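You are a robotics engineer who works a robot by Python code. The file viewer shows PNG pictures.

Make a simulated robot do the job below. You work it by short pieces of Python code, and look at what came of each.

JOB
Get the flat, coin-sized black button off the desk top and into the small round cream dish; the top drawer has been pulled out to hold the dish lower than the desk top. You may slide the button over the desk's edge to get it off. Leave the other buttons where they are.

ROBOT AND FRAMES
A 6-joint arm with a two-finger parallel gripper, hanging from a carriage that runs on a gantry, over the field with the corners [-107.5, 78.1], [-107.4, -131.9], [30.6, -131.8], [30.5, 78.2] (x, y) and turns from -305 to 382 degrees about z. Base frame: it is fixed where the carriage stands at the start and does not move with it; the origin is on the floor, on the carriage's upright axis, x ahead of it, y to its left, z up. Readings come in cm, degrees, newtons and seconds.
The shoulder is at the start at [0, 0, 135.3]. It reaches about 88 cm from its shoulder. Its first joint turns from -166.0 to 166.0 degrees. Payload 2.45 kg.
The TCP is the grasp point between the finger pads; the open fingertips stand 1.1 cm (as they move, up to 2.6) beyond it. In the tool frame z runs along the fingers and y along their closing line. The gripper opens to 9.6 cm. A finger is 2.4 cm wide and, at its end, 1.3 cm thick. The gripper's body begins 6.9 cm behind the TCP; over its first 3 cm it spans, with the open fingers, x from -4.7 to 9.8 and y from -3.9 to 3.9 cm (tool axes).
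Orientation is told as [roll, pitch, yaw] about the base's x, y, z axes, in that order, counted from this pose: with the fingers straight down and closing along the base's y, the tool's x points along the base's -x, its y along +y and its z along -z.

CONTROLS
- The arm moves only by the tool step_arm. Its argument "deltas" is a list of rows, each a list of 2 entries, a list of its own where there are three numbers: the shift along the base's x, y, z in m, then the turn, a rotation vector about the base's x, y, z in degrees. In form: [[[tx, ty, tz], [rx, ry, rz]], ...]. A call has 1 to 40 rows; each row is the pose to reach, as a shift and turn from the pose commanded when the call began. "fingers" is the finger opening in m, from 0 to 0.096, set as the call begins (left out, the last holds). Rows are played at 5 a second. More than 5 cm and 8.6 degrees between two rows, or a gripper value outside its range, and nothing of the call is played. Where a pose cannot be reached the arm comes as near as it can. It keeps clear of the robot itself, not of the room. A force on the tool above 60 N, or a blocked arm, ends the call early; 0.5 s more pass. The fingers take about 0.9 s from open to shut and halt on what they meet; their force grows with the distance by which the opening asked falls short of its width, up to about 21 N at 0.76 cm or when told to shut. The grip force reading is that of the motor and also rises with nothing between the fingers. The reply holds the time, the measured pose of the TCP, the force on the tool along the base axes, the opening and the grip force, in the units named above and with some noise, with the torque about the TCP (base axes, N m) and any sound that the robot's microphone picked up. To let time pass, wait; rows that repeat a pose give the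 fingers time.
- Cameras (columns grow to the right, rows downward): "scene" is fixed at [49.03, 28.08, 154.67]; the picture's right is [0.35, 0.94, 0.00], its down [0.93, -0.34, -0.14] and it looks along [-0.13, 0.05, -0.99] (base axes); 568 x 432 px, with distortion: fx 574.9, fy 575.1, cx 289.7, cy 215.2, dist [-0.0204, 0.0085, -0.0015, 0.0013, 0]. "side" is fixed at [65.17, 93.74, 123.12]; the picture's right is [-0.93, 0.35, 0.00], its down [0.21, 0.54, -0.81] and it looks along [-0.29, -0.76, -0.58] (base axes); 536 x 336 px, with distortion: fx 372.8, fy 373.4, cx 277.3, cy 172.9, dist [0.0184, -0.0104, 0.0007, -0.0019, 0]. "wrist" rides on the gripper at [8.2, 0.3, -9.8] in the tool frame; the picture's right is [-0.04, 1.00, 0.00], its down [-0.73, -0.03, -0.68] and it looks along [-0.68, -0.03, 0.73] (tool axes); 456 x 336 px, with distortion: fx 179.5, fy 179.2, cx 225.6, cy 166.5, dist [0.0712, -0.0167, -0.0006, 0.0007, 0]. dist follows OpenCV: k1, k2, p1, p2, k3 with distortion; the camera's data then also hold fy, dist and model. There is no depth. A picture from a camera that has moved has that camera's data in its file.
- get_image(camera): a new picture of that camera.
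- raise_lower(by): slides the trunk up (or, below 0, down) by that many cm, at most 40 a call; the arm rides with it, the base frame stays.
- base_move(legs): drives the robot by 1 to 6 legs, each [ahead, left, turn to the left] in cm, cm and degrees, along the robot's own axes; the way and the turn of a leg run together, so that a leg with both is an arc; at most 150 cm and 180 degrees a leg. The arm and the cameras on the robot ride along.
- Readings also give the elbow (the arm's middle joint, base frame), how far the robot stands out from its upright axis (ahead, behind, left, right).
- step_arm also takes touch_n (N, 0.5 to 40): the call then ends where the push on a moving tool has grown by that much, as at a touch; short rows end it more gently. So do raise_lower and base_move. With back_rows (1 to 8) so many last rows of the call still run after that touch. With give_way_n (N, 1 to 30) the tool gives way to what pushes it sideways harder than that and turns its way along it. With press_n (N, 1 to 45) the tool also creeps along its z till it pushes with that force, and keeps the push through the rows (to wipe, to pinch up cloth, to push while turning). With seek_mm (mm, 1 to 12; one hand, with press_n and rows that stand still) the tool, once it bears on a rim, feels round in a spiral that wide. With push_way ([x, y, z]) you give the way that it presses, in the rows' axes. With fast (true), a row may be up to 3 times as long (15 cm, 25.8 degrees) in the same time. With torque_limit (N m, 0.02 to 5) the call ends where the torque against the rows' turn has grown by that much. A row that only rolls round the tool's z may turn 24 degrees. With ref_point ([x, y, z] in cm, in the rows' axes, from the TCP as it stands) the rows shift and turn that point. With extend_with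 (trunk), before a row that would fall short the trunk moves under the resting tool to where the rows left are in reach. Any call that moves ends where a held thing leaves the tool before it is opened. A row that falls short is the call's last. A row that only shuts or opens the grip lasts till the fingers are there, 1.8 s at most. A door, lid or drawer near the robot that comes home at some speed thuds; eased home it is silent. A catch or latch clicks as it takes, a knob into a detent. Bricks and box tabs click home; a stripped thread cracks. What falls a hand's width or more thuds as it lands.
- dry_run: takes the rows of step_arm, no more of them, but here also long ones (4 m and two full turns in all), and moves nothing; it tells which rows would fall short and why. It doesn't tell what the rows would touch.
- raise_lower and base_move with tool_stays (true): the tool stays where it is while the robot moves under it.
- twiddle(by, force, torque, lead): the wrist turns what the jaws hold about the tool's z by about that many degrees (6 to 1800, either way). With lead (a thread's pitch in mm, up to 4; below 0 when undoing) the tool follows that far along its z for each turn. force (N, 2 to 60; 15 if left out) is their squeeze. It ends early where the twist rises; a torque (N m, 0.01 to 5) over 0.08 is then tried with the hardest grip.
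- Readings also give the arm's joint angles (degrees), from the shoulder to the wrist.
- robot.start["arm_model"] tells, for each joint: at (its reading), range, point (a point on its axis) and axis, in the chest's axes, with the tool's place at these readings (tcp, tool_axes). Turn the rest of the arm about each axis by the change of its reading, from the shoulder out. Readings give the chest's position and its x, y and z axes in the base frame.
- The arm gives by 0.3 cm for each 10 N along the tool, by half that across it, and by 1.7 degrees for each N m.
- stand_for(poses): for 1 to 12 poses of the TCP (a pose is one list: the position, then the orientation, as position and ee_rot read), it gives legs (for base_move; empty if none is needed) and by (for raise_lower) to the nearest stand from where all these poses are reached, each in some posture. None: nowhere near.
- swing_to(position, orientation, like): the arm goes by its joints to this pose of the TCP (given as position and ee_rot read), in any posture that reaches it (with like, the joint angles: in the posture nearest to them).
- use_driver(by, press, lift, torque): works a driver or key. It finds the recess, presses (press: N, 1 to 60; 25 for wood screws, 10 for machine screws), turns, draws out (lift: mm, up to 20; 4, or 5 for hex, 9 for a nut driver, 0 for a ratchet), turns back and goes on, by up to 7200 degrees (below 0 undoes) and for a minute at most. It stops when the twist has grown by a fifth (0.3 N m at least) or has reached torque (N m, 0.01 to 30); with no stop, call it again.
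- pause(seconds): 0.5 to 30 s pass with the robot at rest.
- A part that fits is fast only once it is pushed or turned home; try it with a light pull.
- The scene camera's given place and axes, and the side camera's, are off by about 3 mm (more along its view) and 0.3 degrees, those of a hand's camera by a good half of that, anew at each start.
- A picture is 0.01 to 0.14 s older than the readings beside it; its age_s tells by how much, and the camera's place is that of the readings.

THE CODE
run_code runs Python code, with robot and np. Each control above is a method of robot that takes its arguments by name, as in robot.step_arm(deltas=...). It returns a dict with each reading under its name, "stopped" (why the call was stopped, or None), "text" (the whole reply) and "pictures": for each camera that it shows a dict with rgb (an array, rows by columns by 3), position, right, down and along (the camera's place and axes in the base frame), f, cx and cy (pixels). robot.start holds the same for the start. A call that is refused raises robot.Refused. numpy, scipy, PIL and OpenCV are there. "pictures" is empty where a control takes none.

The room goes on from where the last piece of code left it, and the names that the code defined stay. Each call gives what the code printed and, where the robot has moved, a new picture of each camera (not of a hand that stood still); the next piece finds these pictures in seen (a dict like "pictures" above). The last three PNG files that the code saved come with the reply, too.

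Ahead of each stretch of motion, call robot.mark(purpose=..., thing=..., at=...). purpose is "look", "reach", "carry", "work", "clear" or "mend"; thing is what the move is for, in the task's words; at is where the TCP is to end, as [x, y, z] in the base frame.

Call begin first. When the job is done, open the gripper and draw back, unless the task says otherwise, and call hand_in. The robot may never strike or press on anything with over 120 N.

Request:
begin()

```text
The code runs in /workdir/runs/start0.
t: 0.0
position: [27.36, 36.6, 90.94]
ee_rot: [0.0, 0.0, 0.0]
contact_force: [-0.2, -0.5, -0.2]
moment: [0.02, -0.02, 0.01]
width: 9.6
grip_force: 0.1
joint angles: [-53.1, 21.9, 0.0, 92.7, 0.0, -114.6, 53.1]
elbow: [9.95, 13.37, 103.65]
trunk travel left (down, up): [-46.7, 13.5]
robot x, y, heading: [-0.16, -0.16, 0.1]
stands out: [32.7, 9.6, 43.6, 9.6]
chest position: [-0.04, -0.02, 135.36]
chest axes: [[1.0, 0.0, 0.0], [0.0, 1.0, 0.0], [0.0, 0.0, 1.0]]
at 0 s; pictures: scene, wrist, side
```

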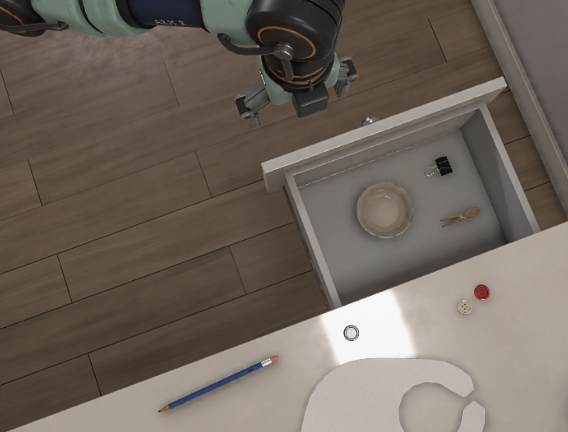

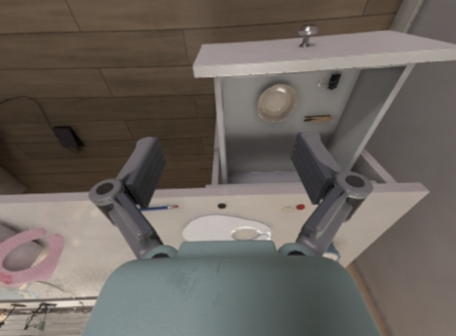

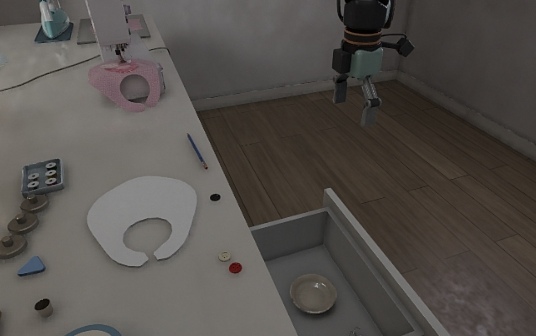

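```python
from PIL import Image
import cv2
print(robot.start.keys())
P=robot.start['pictures']
for k,v in P.items():
    print(k,{a:b for a,b in v.items() if a!='rgb'})
    im=Image.fromarray(v['rgb']); im.resize((im.width*3,im.height*3),Image.LANCZOS).save(f'{k}0.png')
print(robot.start['arm_model'])
print(robot.start['text'])
```

```text
dict_keys(['stopped', 'text', 't', 'position', 'ee_rot', 'contact_force', 'moment', 'width', 'grip_force', 'joint angles', 'elbow', 'trunk travel left (down, up)', 'robot x, y, heading', 'stands out', 'chest position', 'chest axes', 'pictures', 'arm_model'])
scene {'position': array([ 49.03,  28.08, 154.67]), 'right': array([0.3463, 0.9381, 0.    ]), 'down': array([ 0.9286, -0.3428, -0.1424]), 'along': array([-0.1335,  0.0493, -0.9898]), 'f': 574.9, 'cx': 289.7, 'cy': 215.2, 'fy': 575.1, 'dist': array([-0.0204,  0.0085, -0.0015,  0.0013,  0.    ]), 'model': 'radial', 'age_s': 0.121}
wrist {'position': array([ 19.3 ,  36.92, 100.78]), 'right': array([0.0401, 0.9992, 0.0011]), 'down': array([ 0.7336, -0.0302,  0.6789]), 'along': array([ 0.6784, -0.0264, -0.7342]), 'f': 179.5, 'cx': 225.6, 'cy': 166.5, 'fy': 179.2, 'dist': array([ 0.0712, -0.0167, -0.0006,  0.0007,  0.    ]), 'model': 'radial', 'age_s': 0.132}
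side {'position': array([ 65.17,  93.74, 123.12]), 'right': array([-0.9349,  0.355 ,  0.    ]), 'down': array([ 0.2065,  0.5438, -0.8134]), 'along': array([-0.2888, -0.7604, -0.5817]), 'f': 372.8, 'cx': 277.3, 'cy': 172.9, 'fy': 373.4, 'dist': array([ 0.0184, -0.0104,  0.0007, -0.0019,  0.    ]), 'model': 'radial', 'age_s': 0.124}
{'at': [-53.11, 21.94, 0.0, 92.65, 0.0, -114.59, 53.1], 'range': [[-164.0, 164.0], [-66.0, 124.0], [0.0, 0.0], [2.0, 147.0], [-164.0, 164.0], [-115.0, 55.0], [-172.0, 172.0]], 'point': [[0.0, 0.0, 10.09], [0.0, 0.0, 0.0], [2.38, 3.17, -9.85], [9.97, 13.28, -31.47], [16.19, 21.57, -30.74], [27.48, 36.6, -22.14], [27.48, 36.6, -29.14]], 'axis': [[0.0, 0.0, -1.0], [0.7998, -0.6003, 0.0], [0.0, 0.0, 0.0], [0.7998, -0.6003, 0.0], [0.5459, 0.7272, 0.4161], [0.7998, -0.6003, 0.0], [0.0001, 0.0001, -1.0]], 'slides': [False, False, False, False, False, False, False], 'tcp': [27.48, 36.6, -44.3], 'tool_axes': [[-1.0, 0.0, -0.0001], [0.0, 1.0, 0.0001], [0.0001, 0.0001, -1.0]]}
t: 0.0
position: [27.36, 36.6, 90.94]
ee_rot: [0.0, 0.0, 0.0]
contact_force: [-0.2, -0.5, -0.2]
moment: [0.02, -0.02, 0.01]
width: 9.6
grip_force: 0.1
joint angles: [-53.1, 21.9, 0.0, 92.7, 0.0, -114.6, 53.1]
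elbow: [9.95, 13.37, 103.65]
trunk travel left (down, up): [-46.7, 13.5]
robot x, y, heading: [-0.16, -0.16, 0.1]
stands out: [32.7, 9.6, 43.6, 9.6]
chest position: [-0.04, -0.02, 135.36]
chest axes: [[1.0, 0.0, 0.0], [0.0, 1.0, 0.0], [0.0, 0.0, 1.0]]
at 0 s; pictures: scene0.png, wrist0.png, side0.png
```

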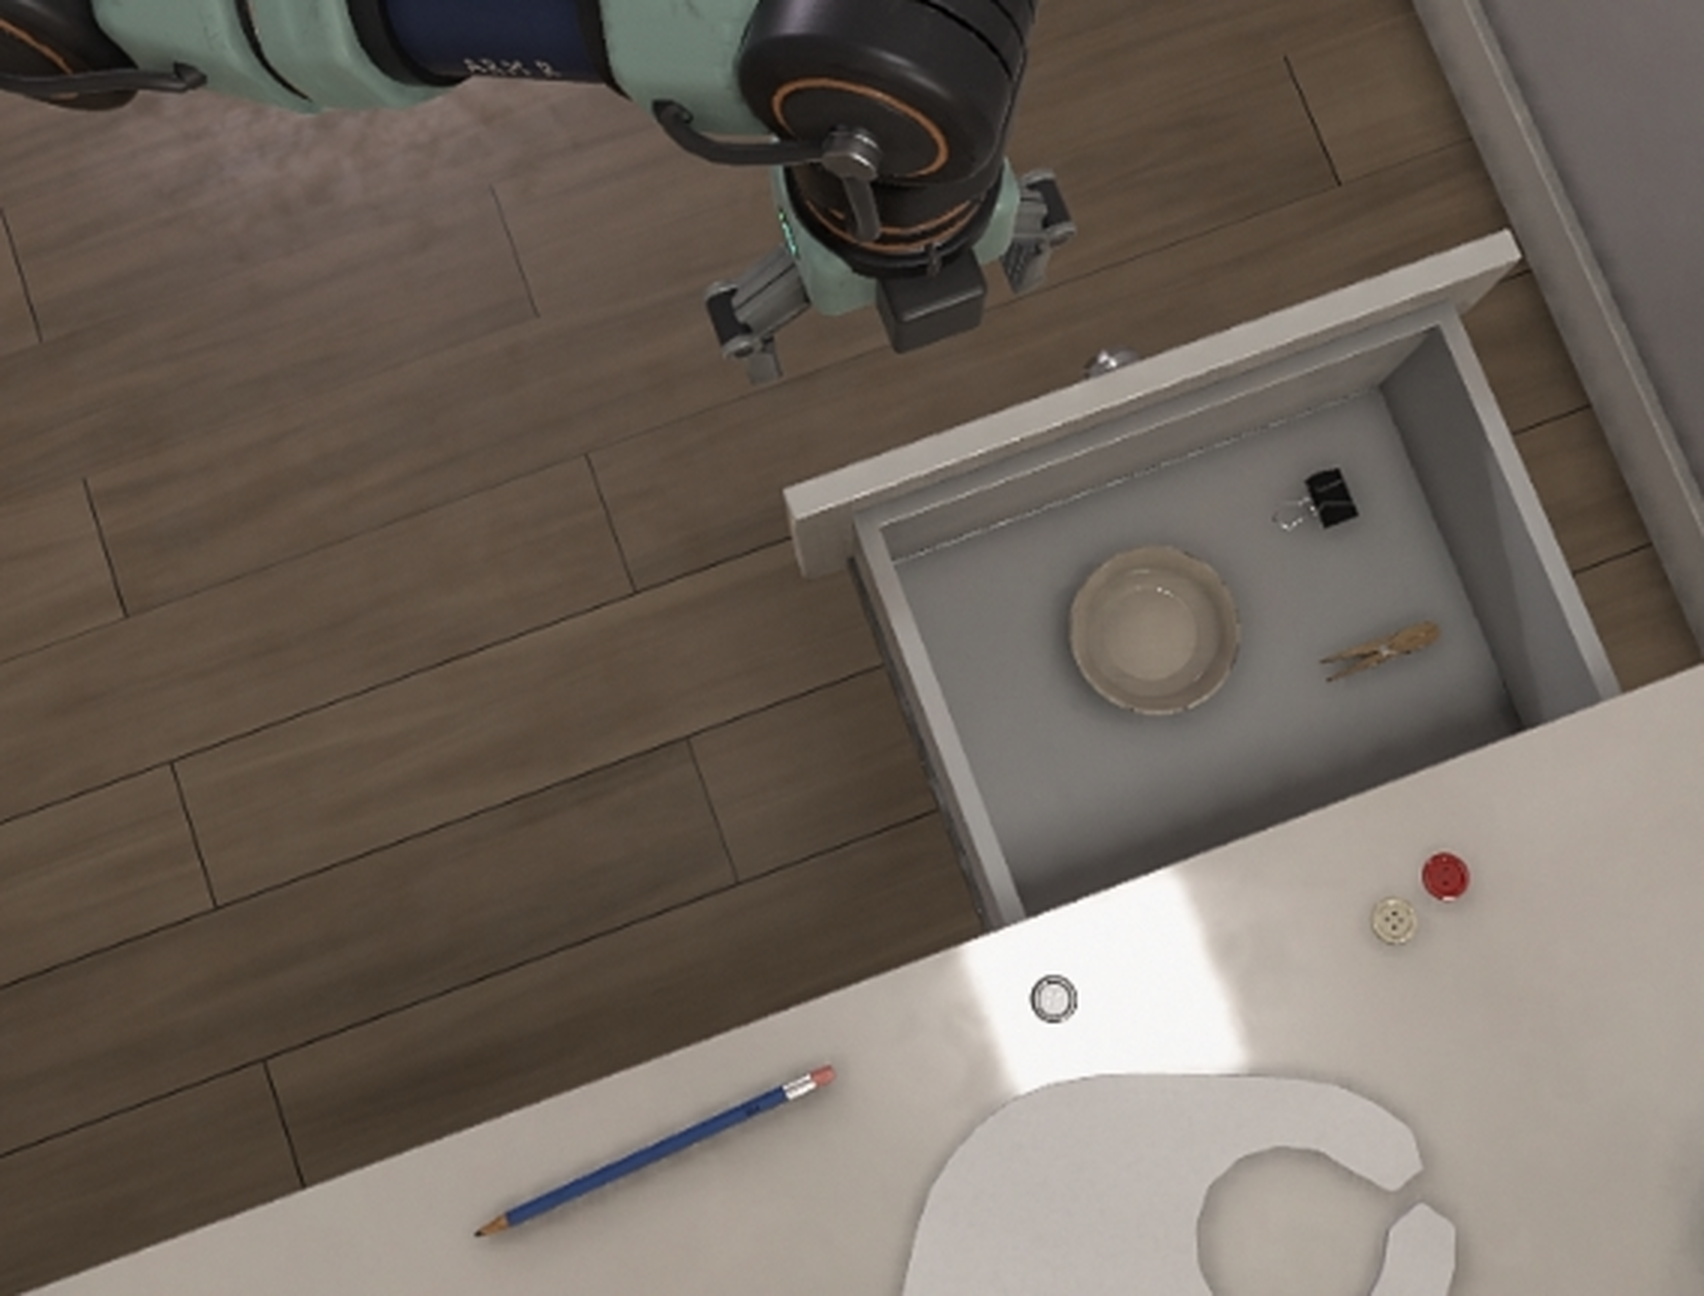

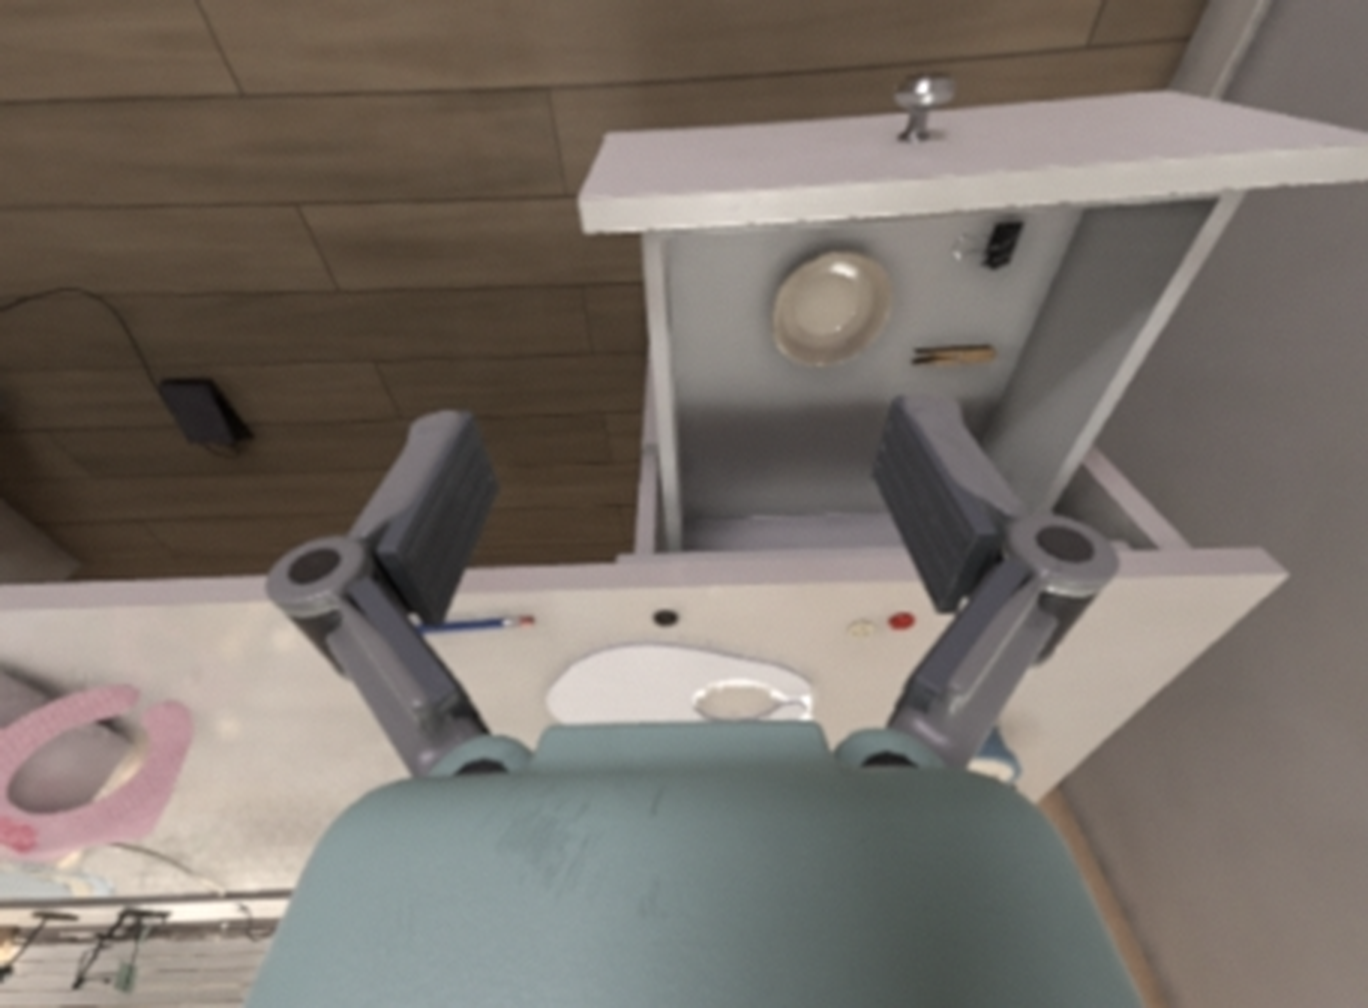

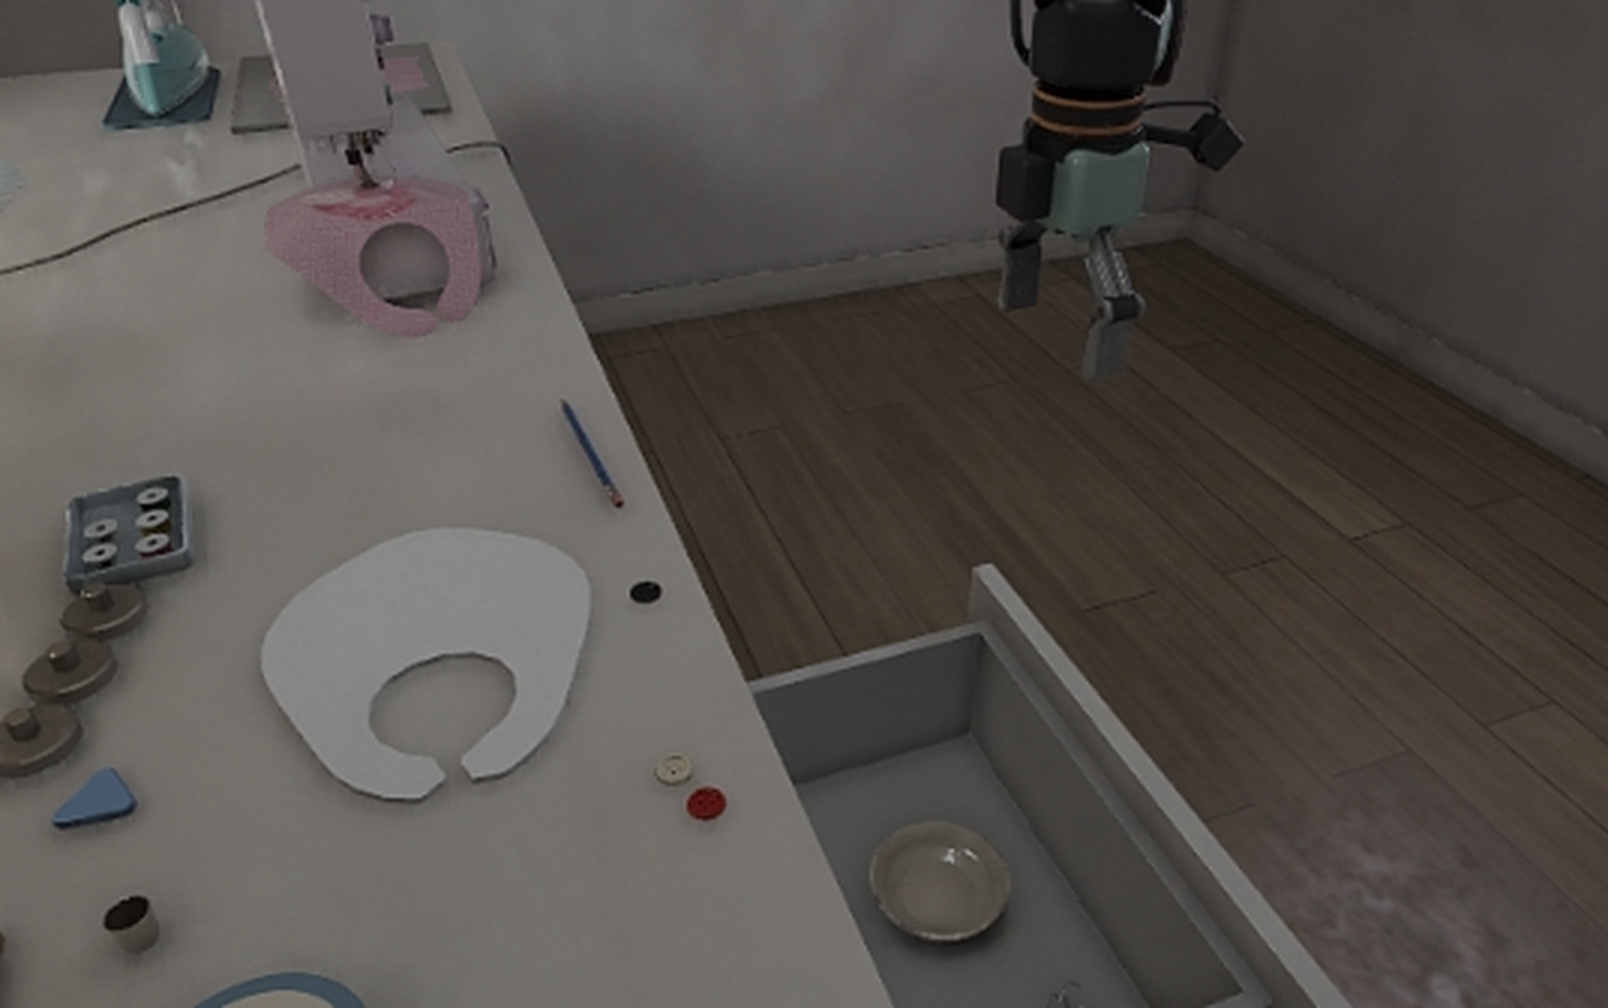

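```python
def ray(c,u,v):
    K=np.array([[c['f'],0,c['cx']],[0,c.get('fy',c['f']),c['cy']],[0,0,1]])
    p=cv2.undistortPoints(np.array([[[u,v]]],float),K,np.array(c['dist'],float))[0,0]
    d=p[0]*np.array(c['right'])+p[1]*np.array(c['down'])+np.array(c['along'])
    return np.array(c['position'],float),d/np.linalg.norm(d)
def proj(c,X):
    K=np.array([[c['f'],0,c['cx']],[0,c.get('fy',c['f']),c['cy']],[0,0,1]])
    R=np.array([c['right'],c['down'],c['along']])
    Xc=(np.atleast_2d(X)-np.array(c['position']))@R.T
    p,_=cv2.projectPoints(Xc.astype(float),np.zeros(3),np.zeros(3),K,np.array(c['dist'],float))
    return p[:,0,:]
def tri(obs):
    A=np.zeros((3,3));b=np.zeros(3)
    rs=[ray(*o) for o in obs]
    for o,d in rs:
        M=np.eye(3)-np.outer(d,d);A+=M;b+=M@o
    X=np.linalg.solve(A,b)
    return X,[round(float(np.linalg.norm(np.cross(X-o,d))),2) for o,d in rs]
def onz(c,u,v,z):
    o,d=ray(c,u,v);return o+d*(z-o[2])/d[2]
def crop(c,u,v,r,s,name):
    im=Image.fromarray(c['rgb']).crop((u-r,v-r,u+r,v+r)).resize((2*r*s,2*r*s),Image.BICUBIC)
    if name: im.save(name)
    return im
S,W,D=P['scene'],P['wrist'],P['side']
f=lambda u,v:((u+.5)/3-.5,(v+.5)/3-.5)
print('black',tri([(S,*f(1054,998)),(D,*f(645.5,592))]),tri([(S,*f(1054,998)),(D,*f(645.5,592)),(W,*f(665,618))]))
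print('red',tri([(S,*f(1446,876)),(D,*f(706,803))]),tri([(S,*f(1446,876)),(D,*f(706,803)),(W,*f(901,620))]))
print('cream',tri([(S,*f(1394,920)),(D,*f(673,768))]))
print('dish rim',tri([(S,*f(1155,630)),(D,*f(940,881))]),tri([(S,*f(1155,630)),(D,*f(940,881)),(W,*f(831,307))]))
print('pencil tip',tri([(S,*f(476,1235)),(D,*f(562,399))]))
print('drawer front corner',tri([(S,*f(783,490)),(D,*f(990,563))]))
print('drawer inner top',tri([(S,*f(880,527)),(D,*f(981,633))]))
print('drawer inner bottom',tri([(S,*f(895,562)),(D,*f(971,735))]))
ims=[crop(S,351,333,20,12,None),crop(D,215,197,20,12,None),crop(W,221,205,20,12,None)]
o=Image.new('RGB',(480*3,480))
for i,im in enumerate(ims): o.paste(im,(480*i,0))
o.save('b.png')
ims=[crop(S,385,210,40,6,None),crop(D,313,293,40,6,None),crop(W,277,102,40,6,None)]
o=Image.new('RGB',(480*3,480))
for i,im in enumerate(ims): o.paste(im,(480*i,0))
o.save('d.png')
```

```text
black (array([56.2183563 , 34.29896376, 75.10543328]), [0.07, 0.07]) (array([56.20170275, 34.33787171, 75.03092781]), [0.1, 0.09, 0.11])
red (array([57.28944796, 53.16013491, 75.01845994]), [0.13, 0.13]) (array([57.23446541, 53.28632388, 74.9750998 ]), [0.23, 0.12, 0.24])
cream (array([58.32920787, 50.12958003, 75.06485063]), [0.09, 0.09])
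dish rim (array([40.1976871 , 49.10561408, 54.92548432]), [0.25, 0.25]) (array([39.98767932, 49.20118349, 54.63551081]), [0.43, 0.22, 0.42])
pencil tip (array([57.01119297,  6.43794096, 75.44360812]), [0.06, 0.06])
drawer front corner (array([27.87334106, 31.08007257, 67.41060524]), [0.15, 0.15])
drawer inner top (array([30.73269282, 35.39882868, 64.31870565]), [0.25, 0.25])
drawer inner bottom (array([31.0757496 , 36.28542044, 53.8851849 ]), [0.11, 0.11])
at 0 s; pictures: b.png, d.png
```

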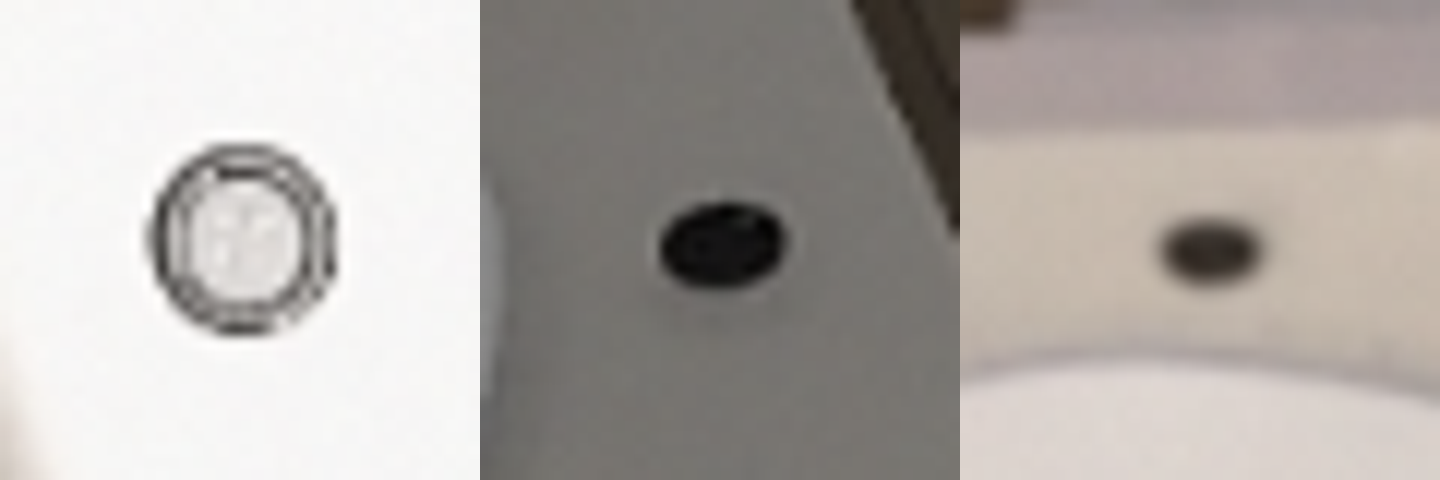

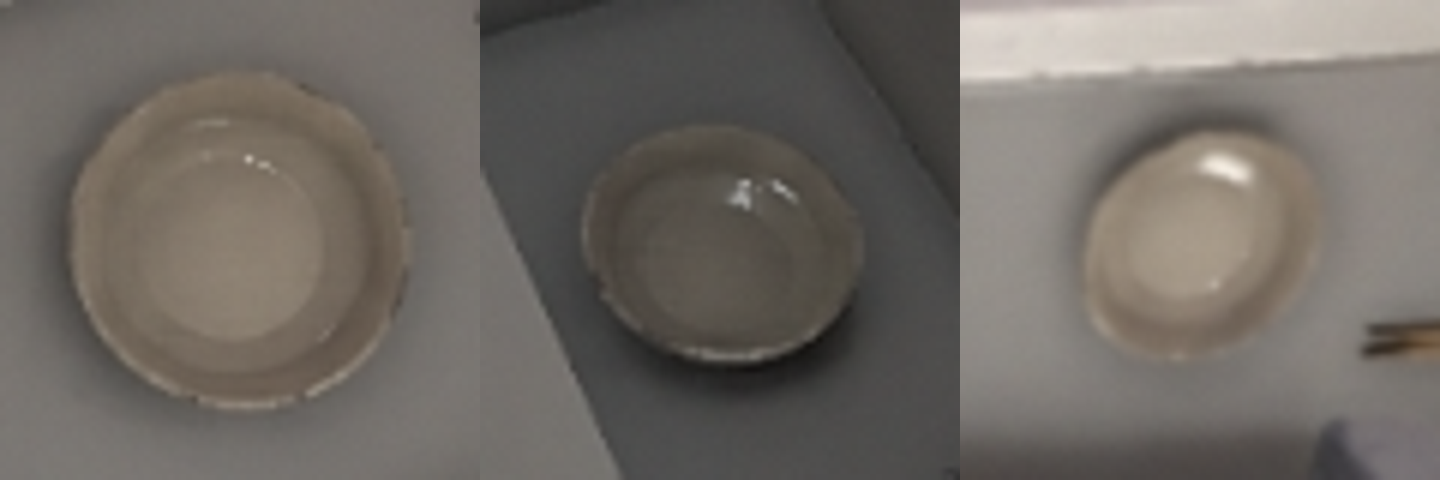

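```python
def avg(cam,n=8):
    L=[robot.get_image(camera=cam) for i in range(n)]
    L=[l['pictures'][cam] for l in L]
    c=dict(L[-1]); a=np.mean([l['rgb'].astype(float) for l in L],0)
    c['fl']=a; c['rgb']=np.clip(a+.5,0,255).astype(np.uint8)
    for k in ['position','right','down','along']:
        c[k]=np.mean([l[k] for l in L],0)
    return c
S,W,D=avg('scene'),avg('wrist'),avg('side')
S0,W0,D0=S,W,D
np.set_printoptions(precision=2,suppress=True)
print('edge scene',[onz(S,*f(*p),74.9) for p in [(303,1188),(1000,929),(1620,692)]])
print('edge side',[onz(D,*f(*p),74.9) for p in [(590,335),(750,688),(890,1000)]])
print('bib',[onz(S,*f(*p),75) for p in [(960,1145),(1020,1094),(1060,1080),(1110,1074),(1200,1075)]])
print('pencil end',onz(S,*f(833,1075),75.3))
print('drawer top inner',[onz(S,*f(*p),64.3) for p in [(880,527),(1440,322),(1025,915),(1600,697)]])
print('drawer front',[onz(S,*f(*p),67.4) for p in [(783,490),(795,518),(1508,230),(1520,258)]])
for z in (51,52,53):
    print(z,'floor',[onz(S,*f(*p),z) for p in [(1382,387),(1520,722)]], onz(D,*f(971,735),z),onz(D,*f(795,783),z),onz(W,*f(1085,210),z),onz(W,*f(995,410),z))
# dish rim fit
from scipy.optimize import least_squares
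def cp(u0,v0,r,s,x,y): return (u0-r+(x+.5)/s-.5, v0-r+(y+.5)/s-.5)
rimS=[cp(385,210,40,6,*p) for p in [(240,70),(71,240),(411,240),(245,410),(120,122),(360,120),(121,360),(362,358)]]
rimD=[cp(313,293,40,6,p[0]-480,p[1]) for p in [(715,124),(582,230),(864,250),(730,365),(620,315),(830,325),(620,160),(820,165)]]
def res(p):
    r=[]
    for c,pts in ((S,rimS),(D,rimD)):
        for q in pts:
            X=onz(c,*q,p[2]); r.append(np.hypot(X[0]-p[0],X[1]-p[1])-p[3])
    return r
s=least_squares(res,[40,49,55,5]);print('dish',s.x,s.fun)
print('dish bottom',tri([(S,*cp(385,210,40,6,230,248)),(W,*cp(277,102,40,6,1190-960,238))]), tri([(S,*cp(385,210,40,6,230,248)),(D,*cp(313,293,40,6,717-480,283))]))
ims=[crop(D,235,267,10,24,None),crop(D,215,197,10,24,None),crop(D,224,256,10,24,None)]
o=Image.new('RGB',(480*3,480))
for i,im in enumerate(ims): o.paste(im,(480*i,0))
o.save('b.png')
ims=[crop(D,357,100,30,8,None).point(lambda v:min(255,v*2)),crop(W,145,170,40,6,None),crop(W,315,168,40,6,None)]
o=Image.new('RGB',(480*3,480))
for i,im in enumerate(ims): o.paste(im,(480*i,0))
o.save('g.png')
for yaw in (90,-90,60,-60):
    print(yaw,robot.stand_for(poses=[[56.2,34.3,82,0,0,0],[56.2,34.3,77.3,0,0,0],[40.1,49.1,80,0,0,yaw],[40.1,49.1,55.5,0,0,yaw]]))
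```

```text
edge scene [array([52.52, -0.4 , 74.9 ]), array([52.56, 33.1 , 74.9 ]), array([52.41, 64.12, 74.9 ])]
edge side [array([52.22, -6.06, 74.9 ]), array([52.25, 45.43, 74.9 ]), array([52.27, 67.28, 74.9 ])]
bib [array([60.9 , 27.99, 75.  ]), array([59.74, 31.32, 75.  ]), array([59.79, 33.24, 75.  ]), array([60.32, 35.45, 75.  ]), array([61.78, 39.24, 75.  ])]
pencil end [56.01 23.72 75.3 ]
drawer top inner [array([30.97, 35.31, 64.3 ]), array([30.85, 67.87, 64.3 ]), array([52.8 , 35.24, 64.3 ]), array([52.74, 67.8 , 64.3 ])]
drawer front [array([28.01, 31.03, 67.4 ]), array([29.62, 31.11, 67.4 ]), array([28.05, 71.88, 67.4 ]), array([29.7 , 71.87, 67.4 ])]
51 floor [array([30.79, 68.7 , 51.  ]), array([52.99, 68.48, 51.  ])] [29.53 33.91 51.  ] [45.68 33.55 51.  ] [34.42 69.55 51.  ] [53.53 69.49 51.  ]
52 floor [array([30.97, 68.31, 52.  ]), array([52.95, 68.1 , 52.  ])] [30.03 34.74 52.  ] [45.95 34.39 52.  ] [34.12 68.89 52.  ] [52.84 68.84 52.  ]
53 floor [array([31.14, 67.92, 53.  ]), array([52.91, 67.71, 53.  ])] [30.52 35.57 53.  ] [46.22 35.22 53.  ] [33.82 68.24 53.  ] [52.15 68.18 53.  ]
dish [40.18 49.06 55.26  5.01] [-0.24 -0.05 -0.03  0.26 -0.29 -0.16  0.2   0.09  0.13 -0.17  0.28  0.1
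 -0.23  0.11 -0.21  0.21]
dish bottom (array([40.31, 49.31, 52.58]), [0.17, 0.17]) (array([40.2 , 49.15, 52.76]), [0.15, 0.15])
90 {'stopped': None, 'text': 'legs: [[30.18, 37.49, 0.0]]\nby: 0.0', 'legs': [[30.18, 37.49, 0.0]], 'by': 0.0, 'pictures': {}}
-90 {'stopped': None, 'text': 'legs: [[30.18, 37.49, 0.0]]\nby: 0.0', 'legs': [[30.18, 37.49, 0.0]], 'by': 0.0, 'pictures': {}}
60 {'stopped': None, 'text': 'legs: [[30.18, 37.49, 0.0]]\nby: 0.0', 'legs': [[30.18, 37.49, 0.0]], 'by': 0.0, 'pictures': {}}
-60 {'stopped': None, 'text': 'legs: [[30.18, 37.49, 0.0]]\nby: 0.0', 'legs': [[30.18, 37.49, 0.0]], 'by': 0.0, 'pictures': {}}
at 0 s; pictures: scene, wrist, side, b.png, g.png
```

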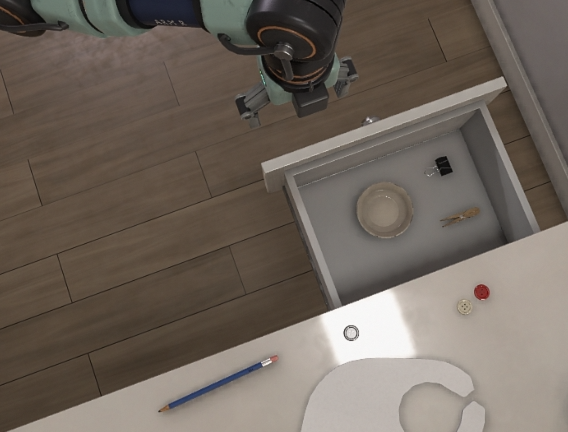

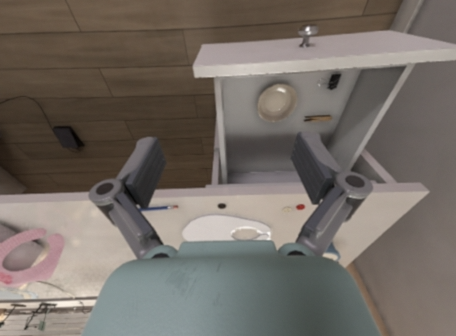

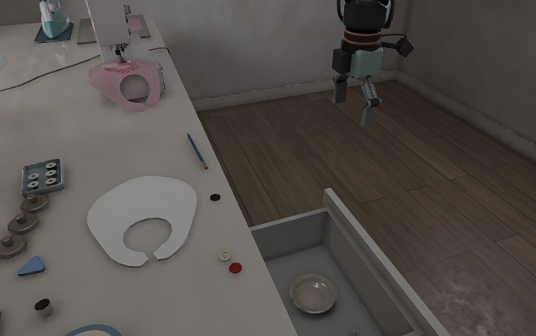

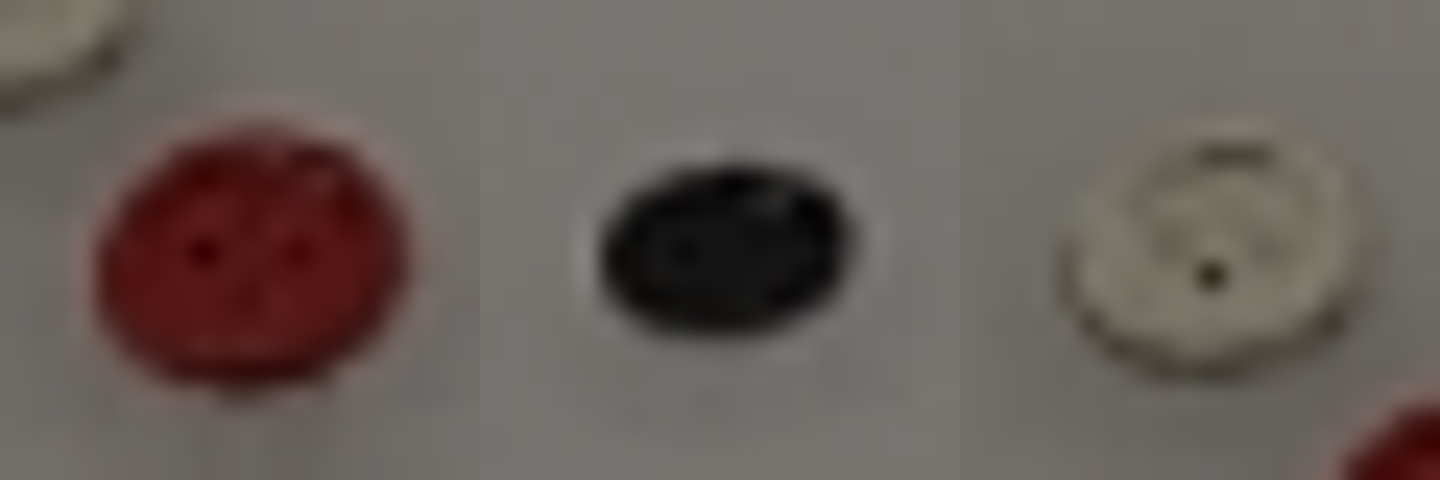

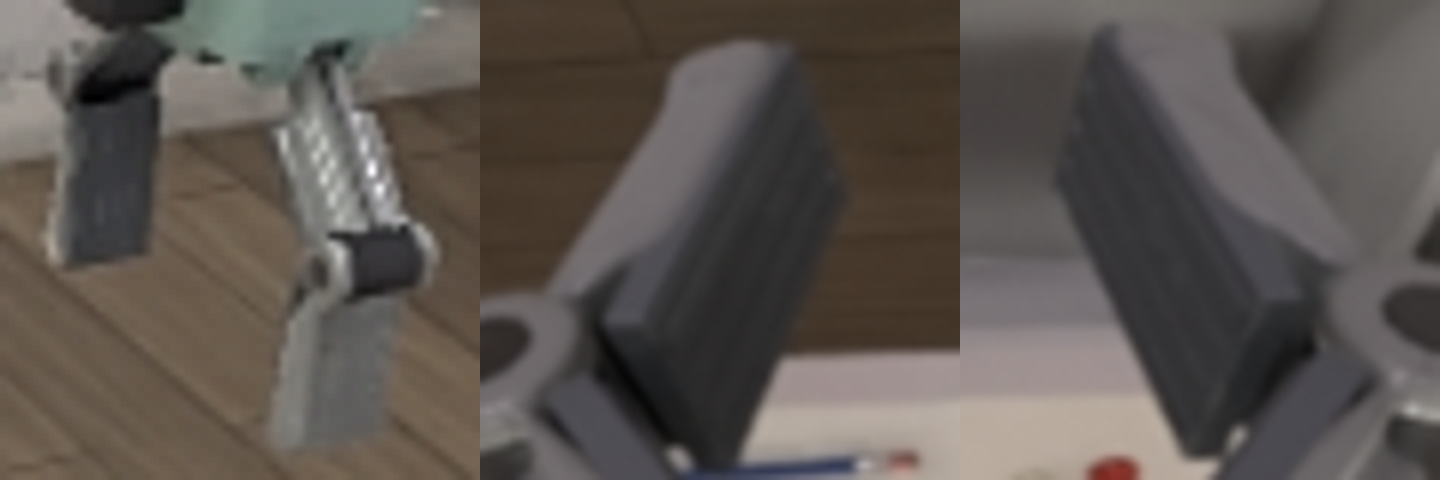

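```python
from scipy.spatial.transform import Rotation as Rot
def ease(n):
    t=np.arange(1,n+1)/n
    return t*t*(3-2*t)
robot.mark(purpose='reach',thing='black button',at=[56.2,34.3,77.4])
r=robot.base_move(legs=[[24,0,0]])
print(r['text'])
if r['stopped'] is None:
    p=np.array(r['position']); tgt=np.array([56.2,34.33,80.0])
    rv=Rot.from_euler('xyz',r['ee_rot'],degrees=True).inv().as_rotvec(degrees=True)
    rows=[[((tgt-p)*s/100).tolist(),(rv*s).tolist()] for s in ease(8)]
    d=robot.dry_run(deltas=rows); print(d['text'])
    r=robot.step_arm(deltas=rows,fingers=0.034)
    print(r['text'])
```

```text
t: 1.6
position: [51.95, 36.55, 91.09]
ee_rot: [0.0, 0.0, -0.1]
contact_force: [0.4, 0.4, -0.6]
moment: [0.0, 0.06, -0.01]
width: 9.6
grip_force: 0.0
joint angles: [-53.1, 22.0, 0.0, 92.6, 0.1, -114.6, 53.1]
elbow: [34.37, 13.42, 103.76]
trunk travel left (down, up): [-46.7, 13.5]
robot x, y, heading: [24.13, 0.11, 0.1]
stands out: [32.9, 9.6, 43.6, 9.6]
chest position: [24.2, 0.08, 135.28]
chest axes: [[1.0, -0.0014, 0.001], [0.0014, 1.0, 0.0], [-0.001, 0.0, 1.0]]
every row is in reach
t: 3.7
position: [56.05, 34.37, 79.84]
ee_rot: [-0.2, 0.2, -0.1]
contact_force: [0.4, 0.0, -1.0]
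moment: [-0.03, -0.01, 0.04]
width: 3.35
grip_force: 0.1
joint angles: [-47.2, 21.4, 0.0, 72.3, 0.1, -93.9, 47.3]
elbow: [35.37, 12.0, 103.54]
joints allow a turn about the tool's z of: [120.0, -220.0]
trunk travel left (down, up): [-46.7, 13.5]
robot x, y, heading: [24.16, 0.11, 0.1]
stands out: [37.1, 9.7, 39.7, 9.7]
chest position: [24.16, 0.09, 135.28]
chest axes: [[1.0, -0.0014, 0.0], [0.0014, 1.0, 0.0001], [0.0, -0.0001, 1.0]]
at 4 s; pictures: scene, wrist, side
```

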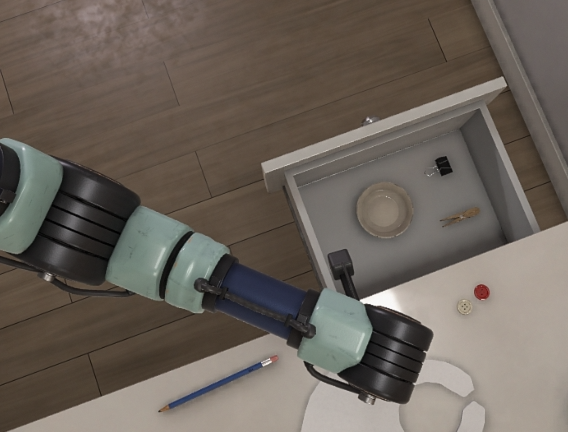

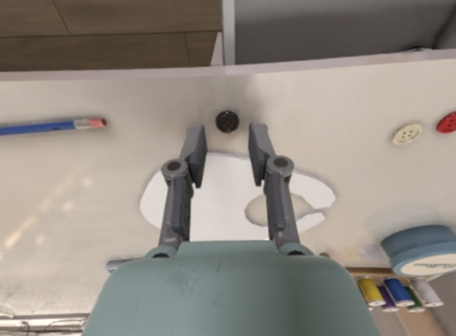

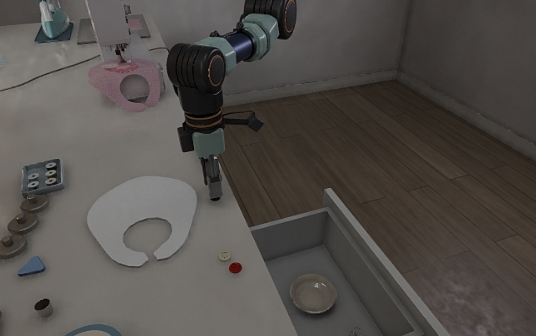

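```python
W1=avg('wrist'); D1=avg('side')
print({k:W1[k] for k in ['position','right','down','along']})
crop(W1,227,140,50,12,'w.png')
crop(D1,214,185,30,14,None).point(lambda v:min(255,int(v*1.8))).save('s.png')
g=W1['fl'].mean(2)[105:138,210:245]
m=(g<100).astype(np.uint8)
cs,_=cv2.findContours(cv2.resize(g,None,fx=8,fy=8,interpolation=cv2.INTER_CUBIC).__lt__(100).astype(np.uint8),cv2.RETR_EXTERNAL,cv2.CHAIN_APPROX_NONE)
c=max(cs,key=len)[:,0,:]; c=(c+.5)/8-.5+[210,105]
e=cv2.fitEllipse(c.astype(np.float32));print(e)
for z in (74.8,75.0,75.2):
    X=np.array([onz(W1,*q,z) for q in c[::4]]);print(z,cv2.fitEllipse(X[:,:2].astype(np.float32)))
print(tri([(W1,*e[0]),(S0,*f(1054,998)),(D0,*f(645.5,592))]))
```

```text
{'position': array([47.86, 34.65, 89.66]), 'right': array([ 0.04,  1.  , -0.  ]), 'down': array([ 0.74, -0.03,  0.68]), 'along': array([ 0.68, -0.03, -0.74])}
((227.1725616455078, 120.9581069946289), (23.827219009399414, 25.9716739654541), 76.6102066040039)
74.8 ((55.942054748535156, 34.41609573364258), (2.3251659870147705, 2.405449628829956), 55.832393646240234)
75.0 ((55.83327865600586, 34.41924285888672), (2.2938714027404785, 2.373075246810913), 55.8322868347168)
75.2 ((55.72450256347656, 34.422393798828125), (2.2625770568847656, 2.340700626373291), 55.832366943359375)
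(array([56.11, 34.31, 74.92]), [0.28, 0.2, 0.14])
at 4 s; pictures: w.png, s.png
```

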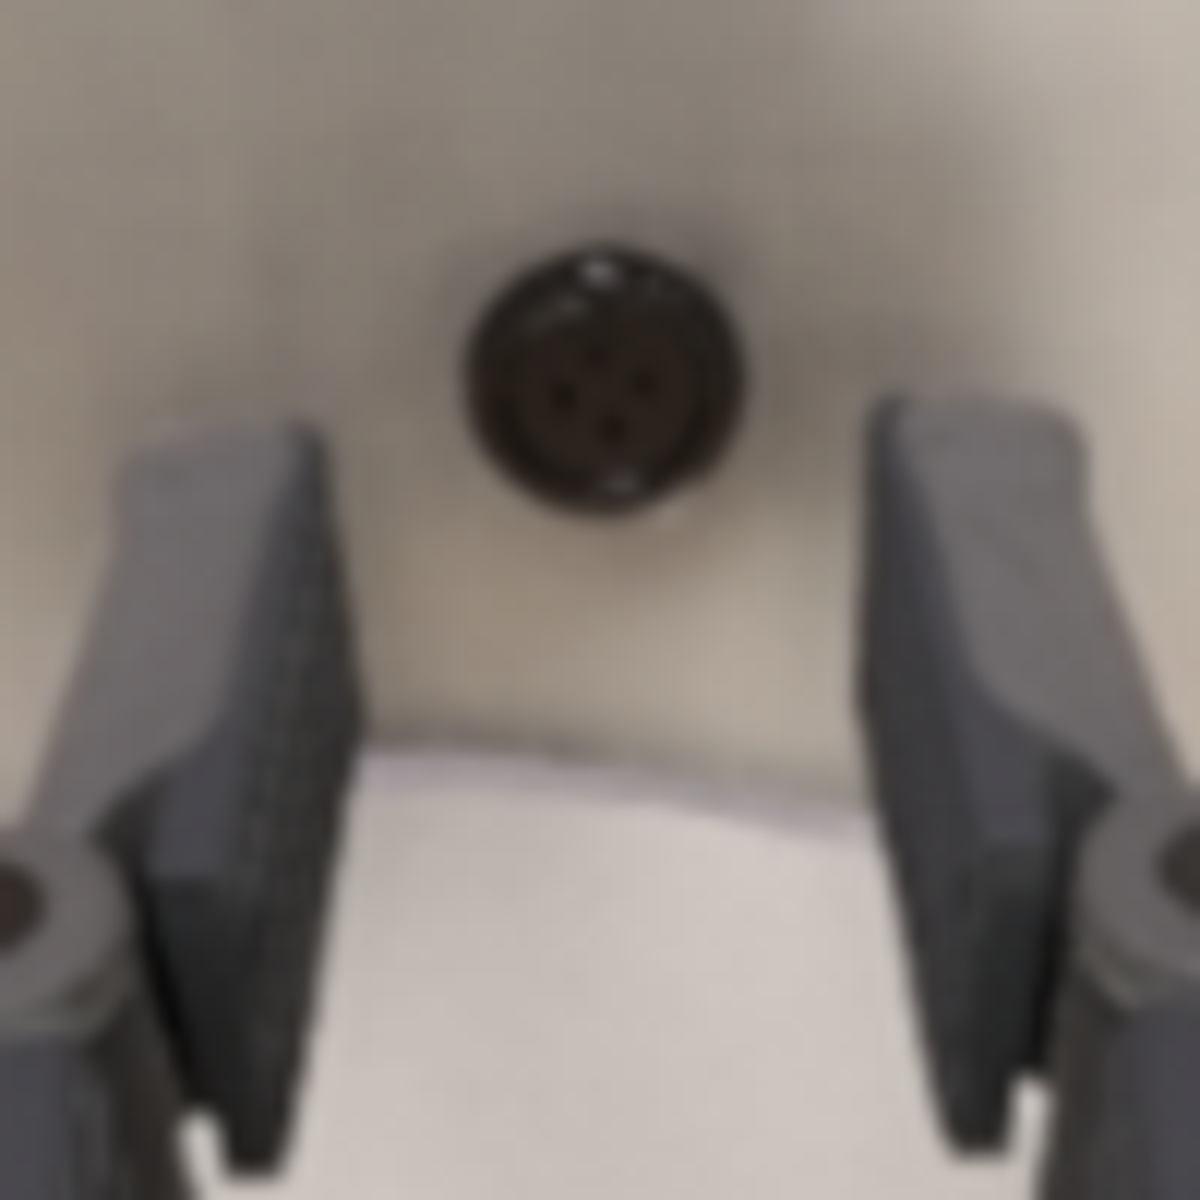

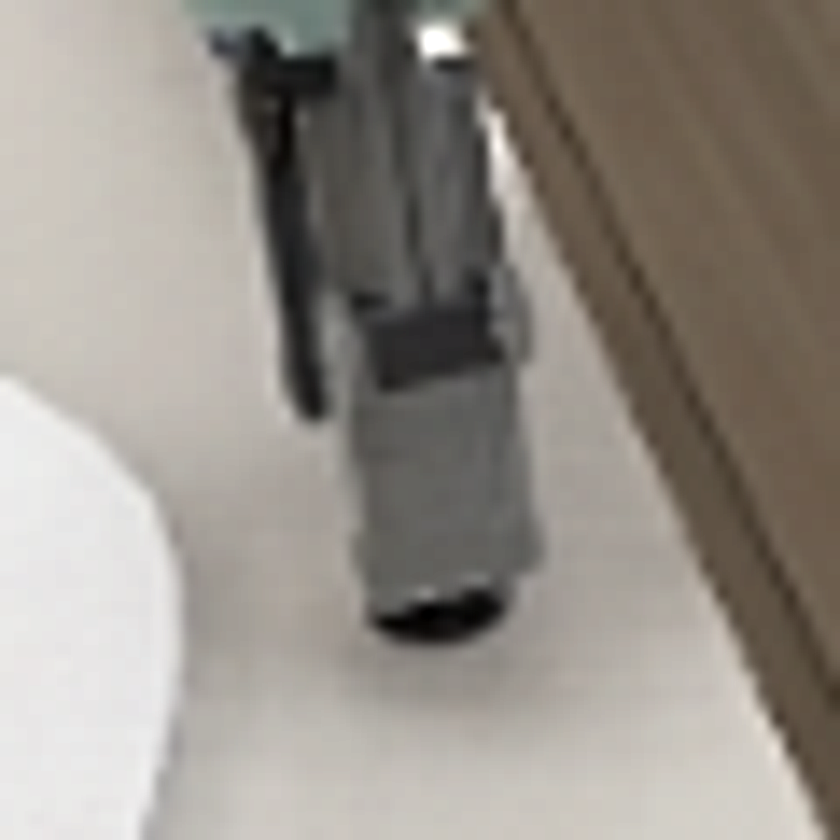

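```python
robot.mark(purpose='reach',thing='black button',at=[56.05,34.4,77.3])
zs=[0.45,0.9,1.35,1.7,1.95]+list(np.arange(2.1,3.31,0.1))
rows=[[[0,0.0003*min(1,z/2),-z/100],[0.1*min(1,z/2),-0.1*min(1,z/2),0]] for z in zs]
r=robot.step_arm(deltas=rows,touch_n=2.5)
print(r['text'])
W2=avg('wrist',4); crop(W2,227,140,50,10,'w.png')
```

```text
t: 6.3
position: [56.07, 34.38, 77.6]
ee_rot: [-0.1, 0.1, -0.1]
contact_force: [-0.8, -0.1, 0.4]
moment: [-0.01, -0.01, 0.01]
width: 3.35
grip_force: 0.0
joint angles: [-47.3, 21.8, 0.0, 67.5, 0.1, -89.4, 47.3]
elbow: [35.51, 12.44, 103.71]
joints allow a turn about the tool's z of: [120.0, -220.0]
trunk travel left (down, up): [-46.7, 13.5]
robot x, y, heading: [24.16, 0.11, 0.1]
stands out: [37.1, 9.7, 39.8, 9.7]
chest position: [24.16, 0.08, 135.28]
chest axes: [[1.0, -0.0014, 0.0], [0.0014, 1.0, 0.0], [0.0, 0.0, 1.0]]
stopped in row 11: the force on the tool changed by as much as was asked; the commanded pose now lies on the row's line, as far along as the tool got
at 6 s; pictures: scene, wrist, side, w.png
```

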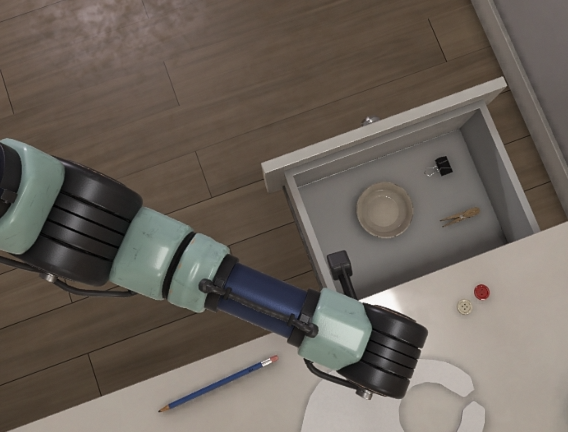

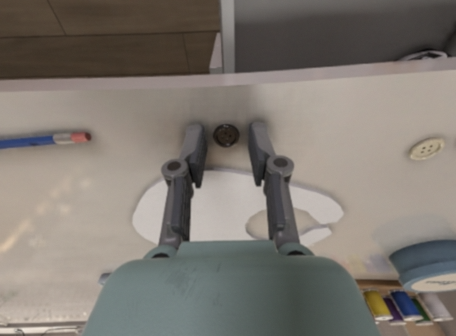

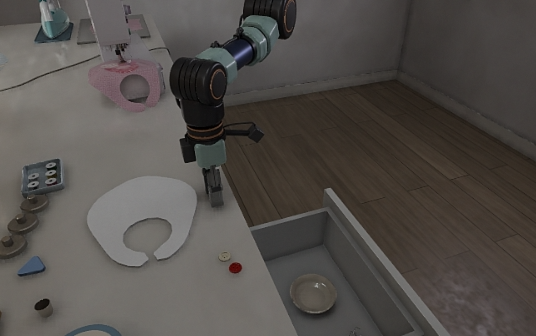

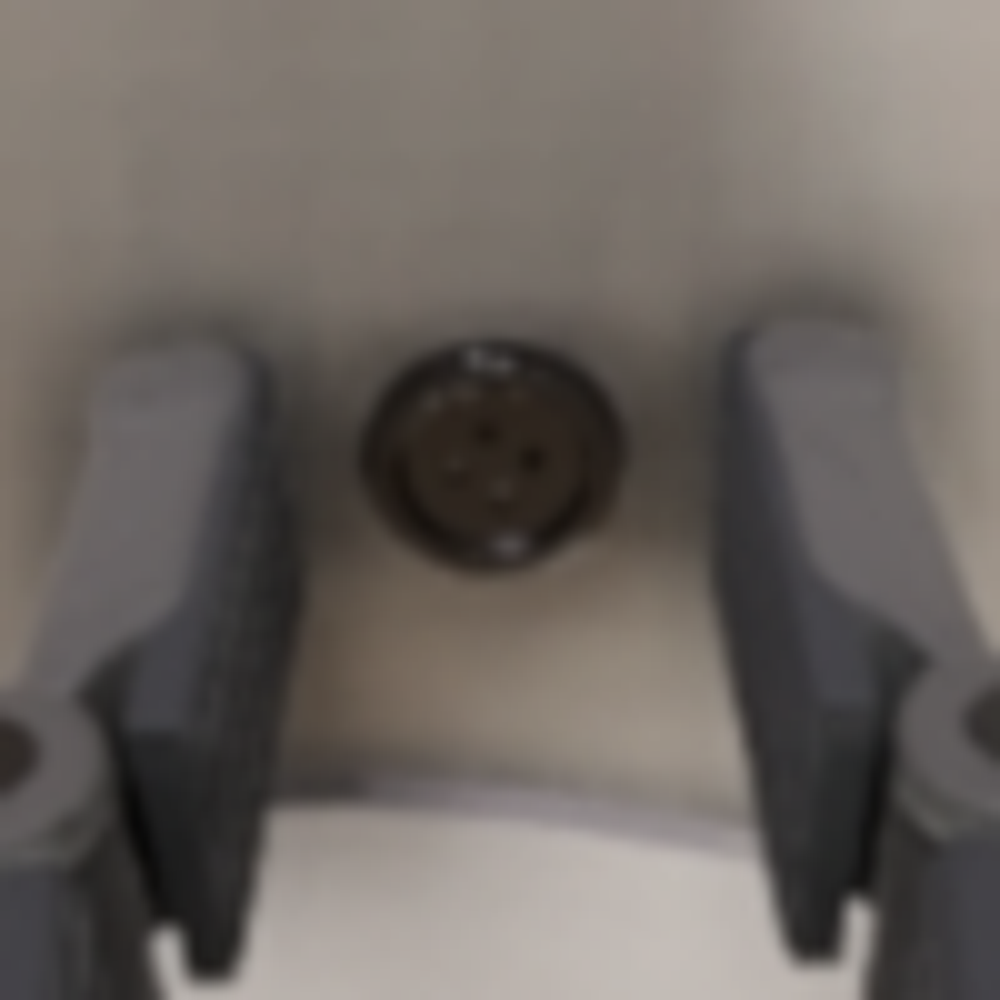

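```python
robot.mark(purpose='reach',thing='black button',at=[56.07,34.38,77.6])
r=robot.step_arm(deltas=[[[0,0,-0.0002],[0,0,0]]]*3,fingers=0.0185)
print(r['text'])
W3=avg('wrist',4); crop(W3,227,140,50,10,'w.png')
```

```text
t: 7.5
position: [56.1, 34.4, 77.63]
ee_rot: [-0.1, 0.1, -0.1]
contact_force: [-0.8, 0.3, 3.6]
mean force: [-0.28, -0.27, 2.67]
moment: [-0.02, 0.0, -0.01]
width: 2.15
grip_force: 6.2
joint angles: [-47.3, 21.8, 0.0, 67.5, 0.1, -89.4, 47.3]
elbow: [35.51, 12.44, 103.71]
joints allow a turn about the tool's z of: [120.0, -220.0]
trunk travel left (down, up): [-46.7, 13.5]
robot x, y, heading: [24.16, 0.11, 0.1]
stands out: [37.1, 9.7, 39.8, 9.7]
chest position: [24.16, 0.09, 135.29]
chest axes: [[1.0, -0.0014, 0.0001], [0.0014, 1.0, 0.0001], [-0.0001, -0.0001, 1.0]]
at 8 s; pictures: scene, wrist, side, w.png
```

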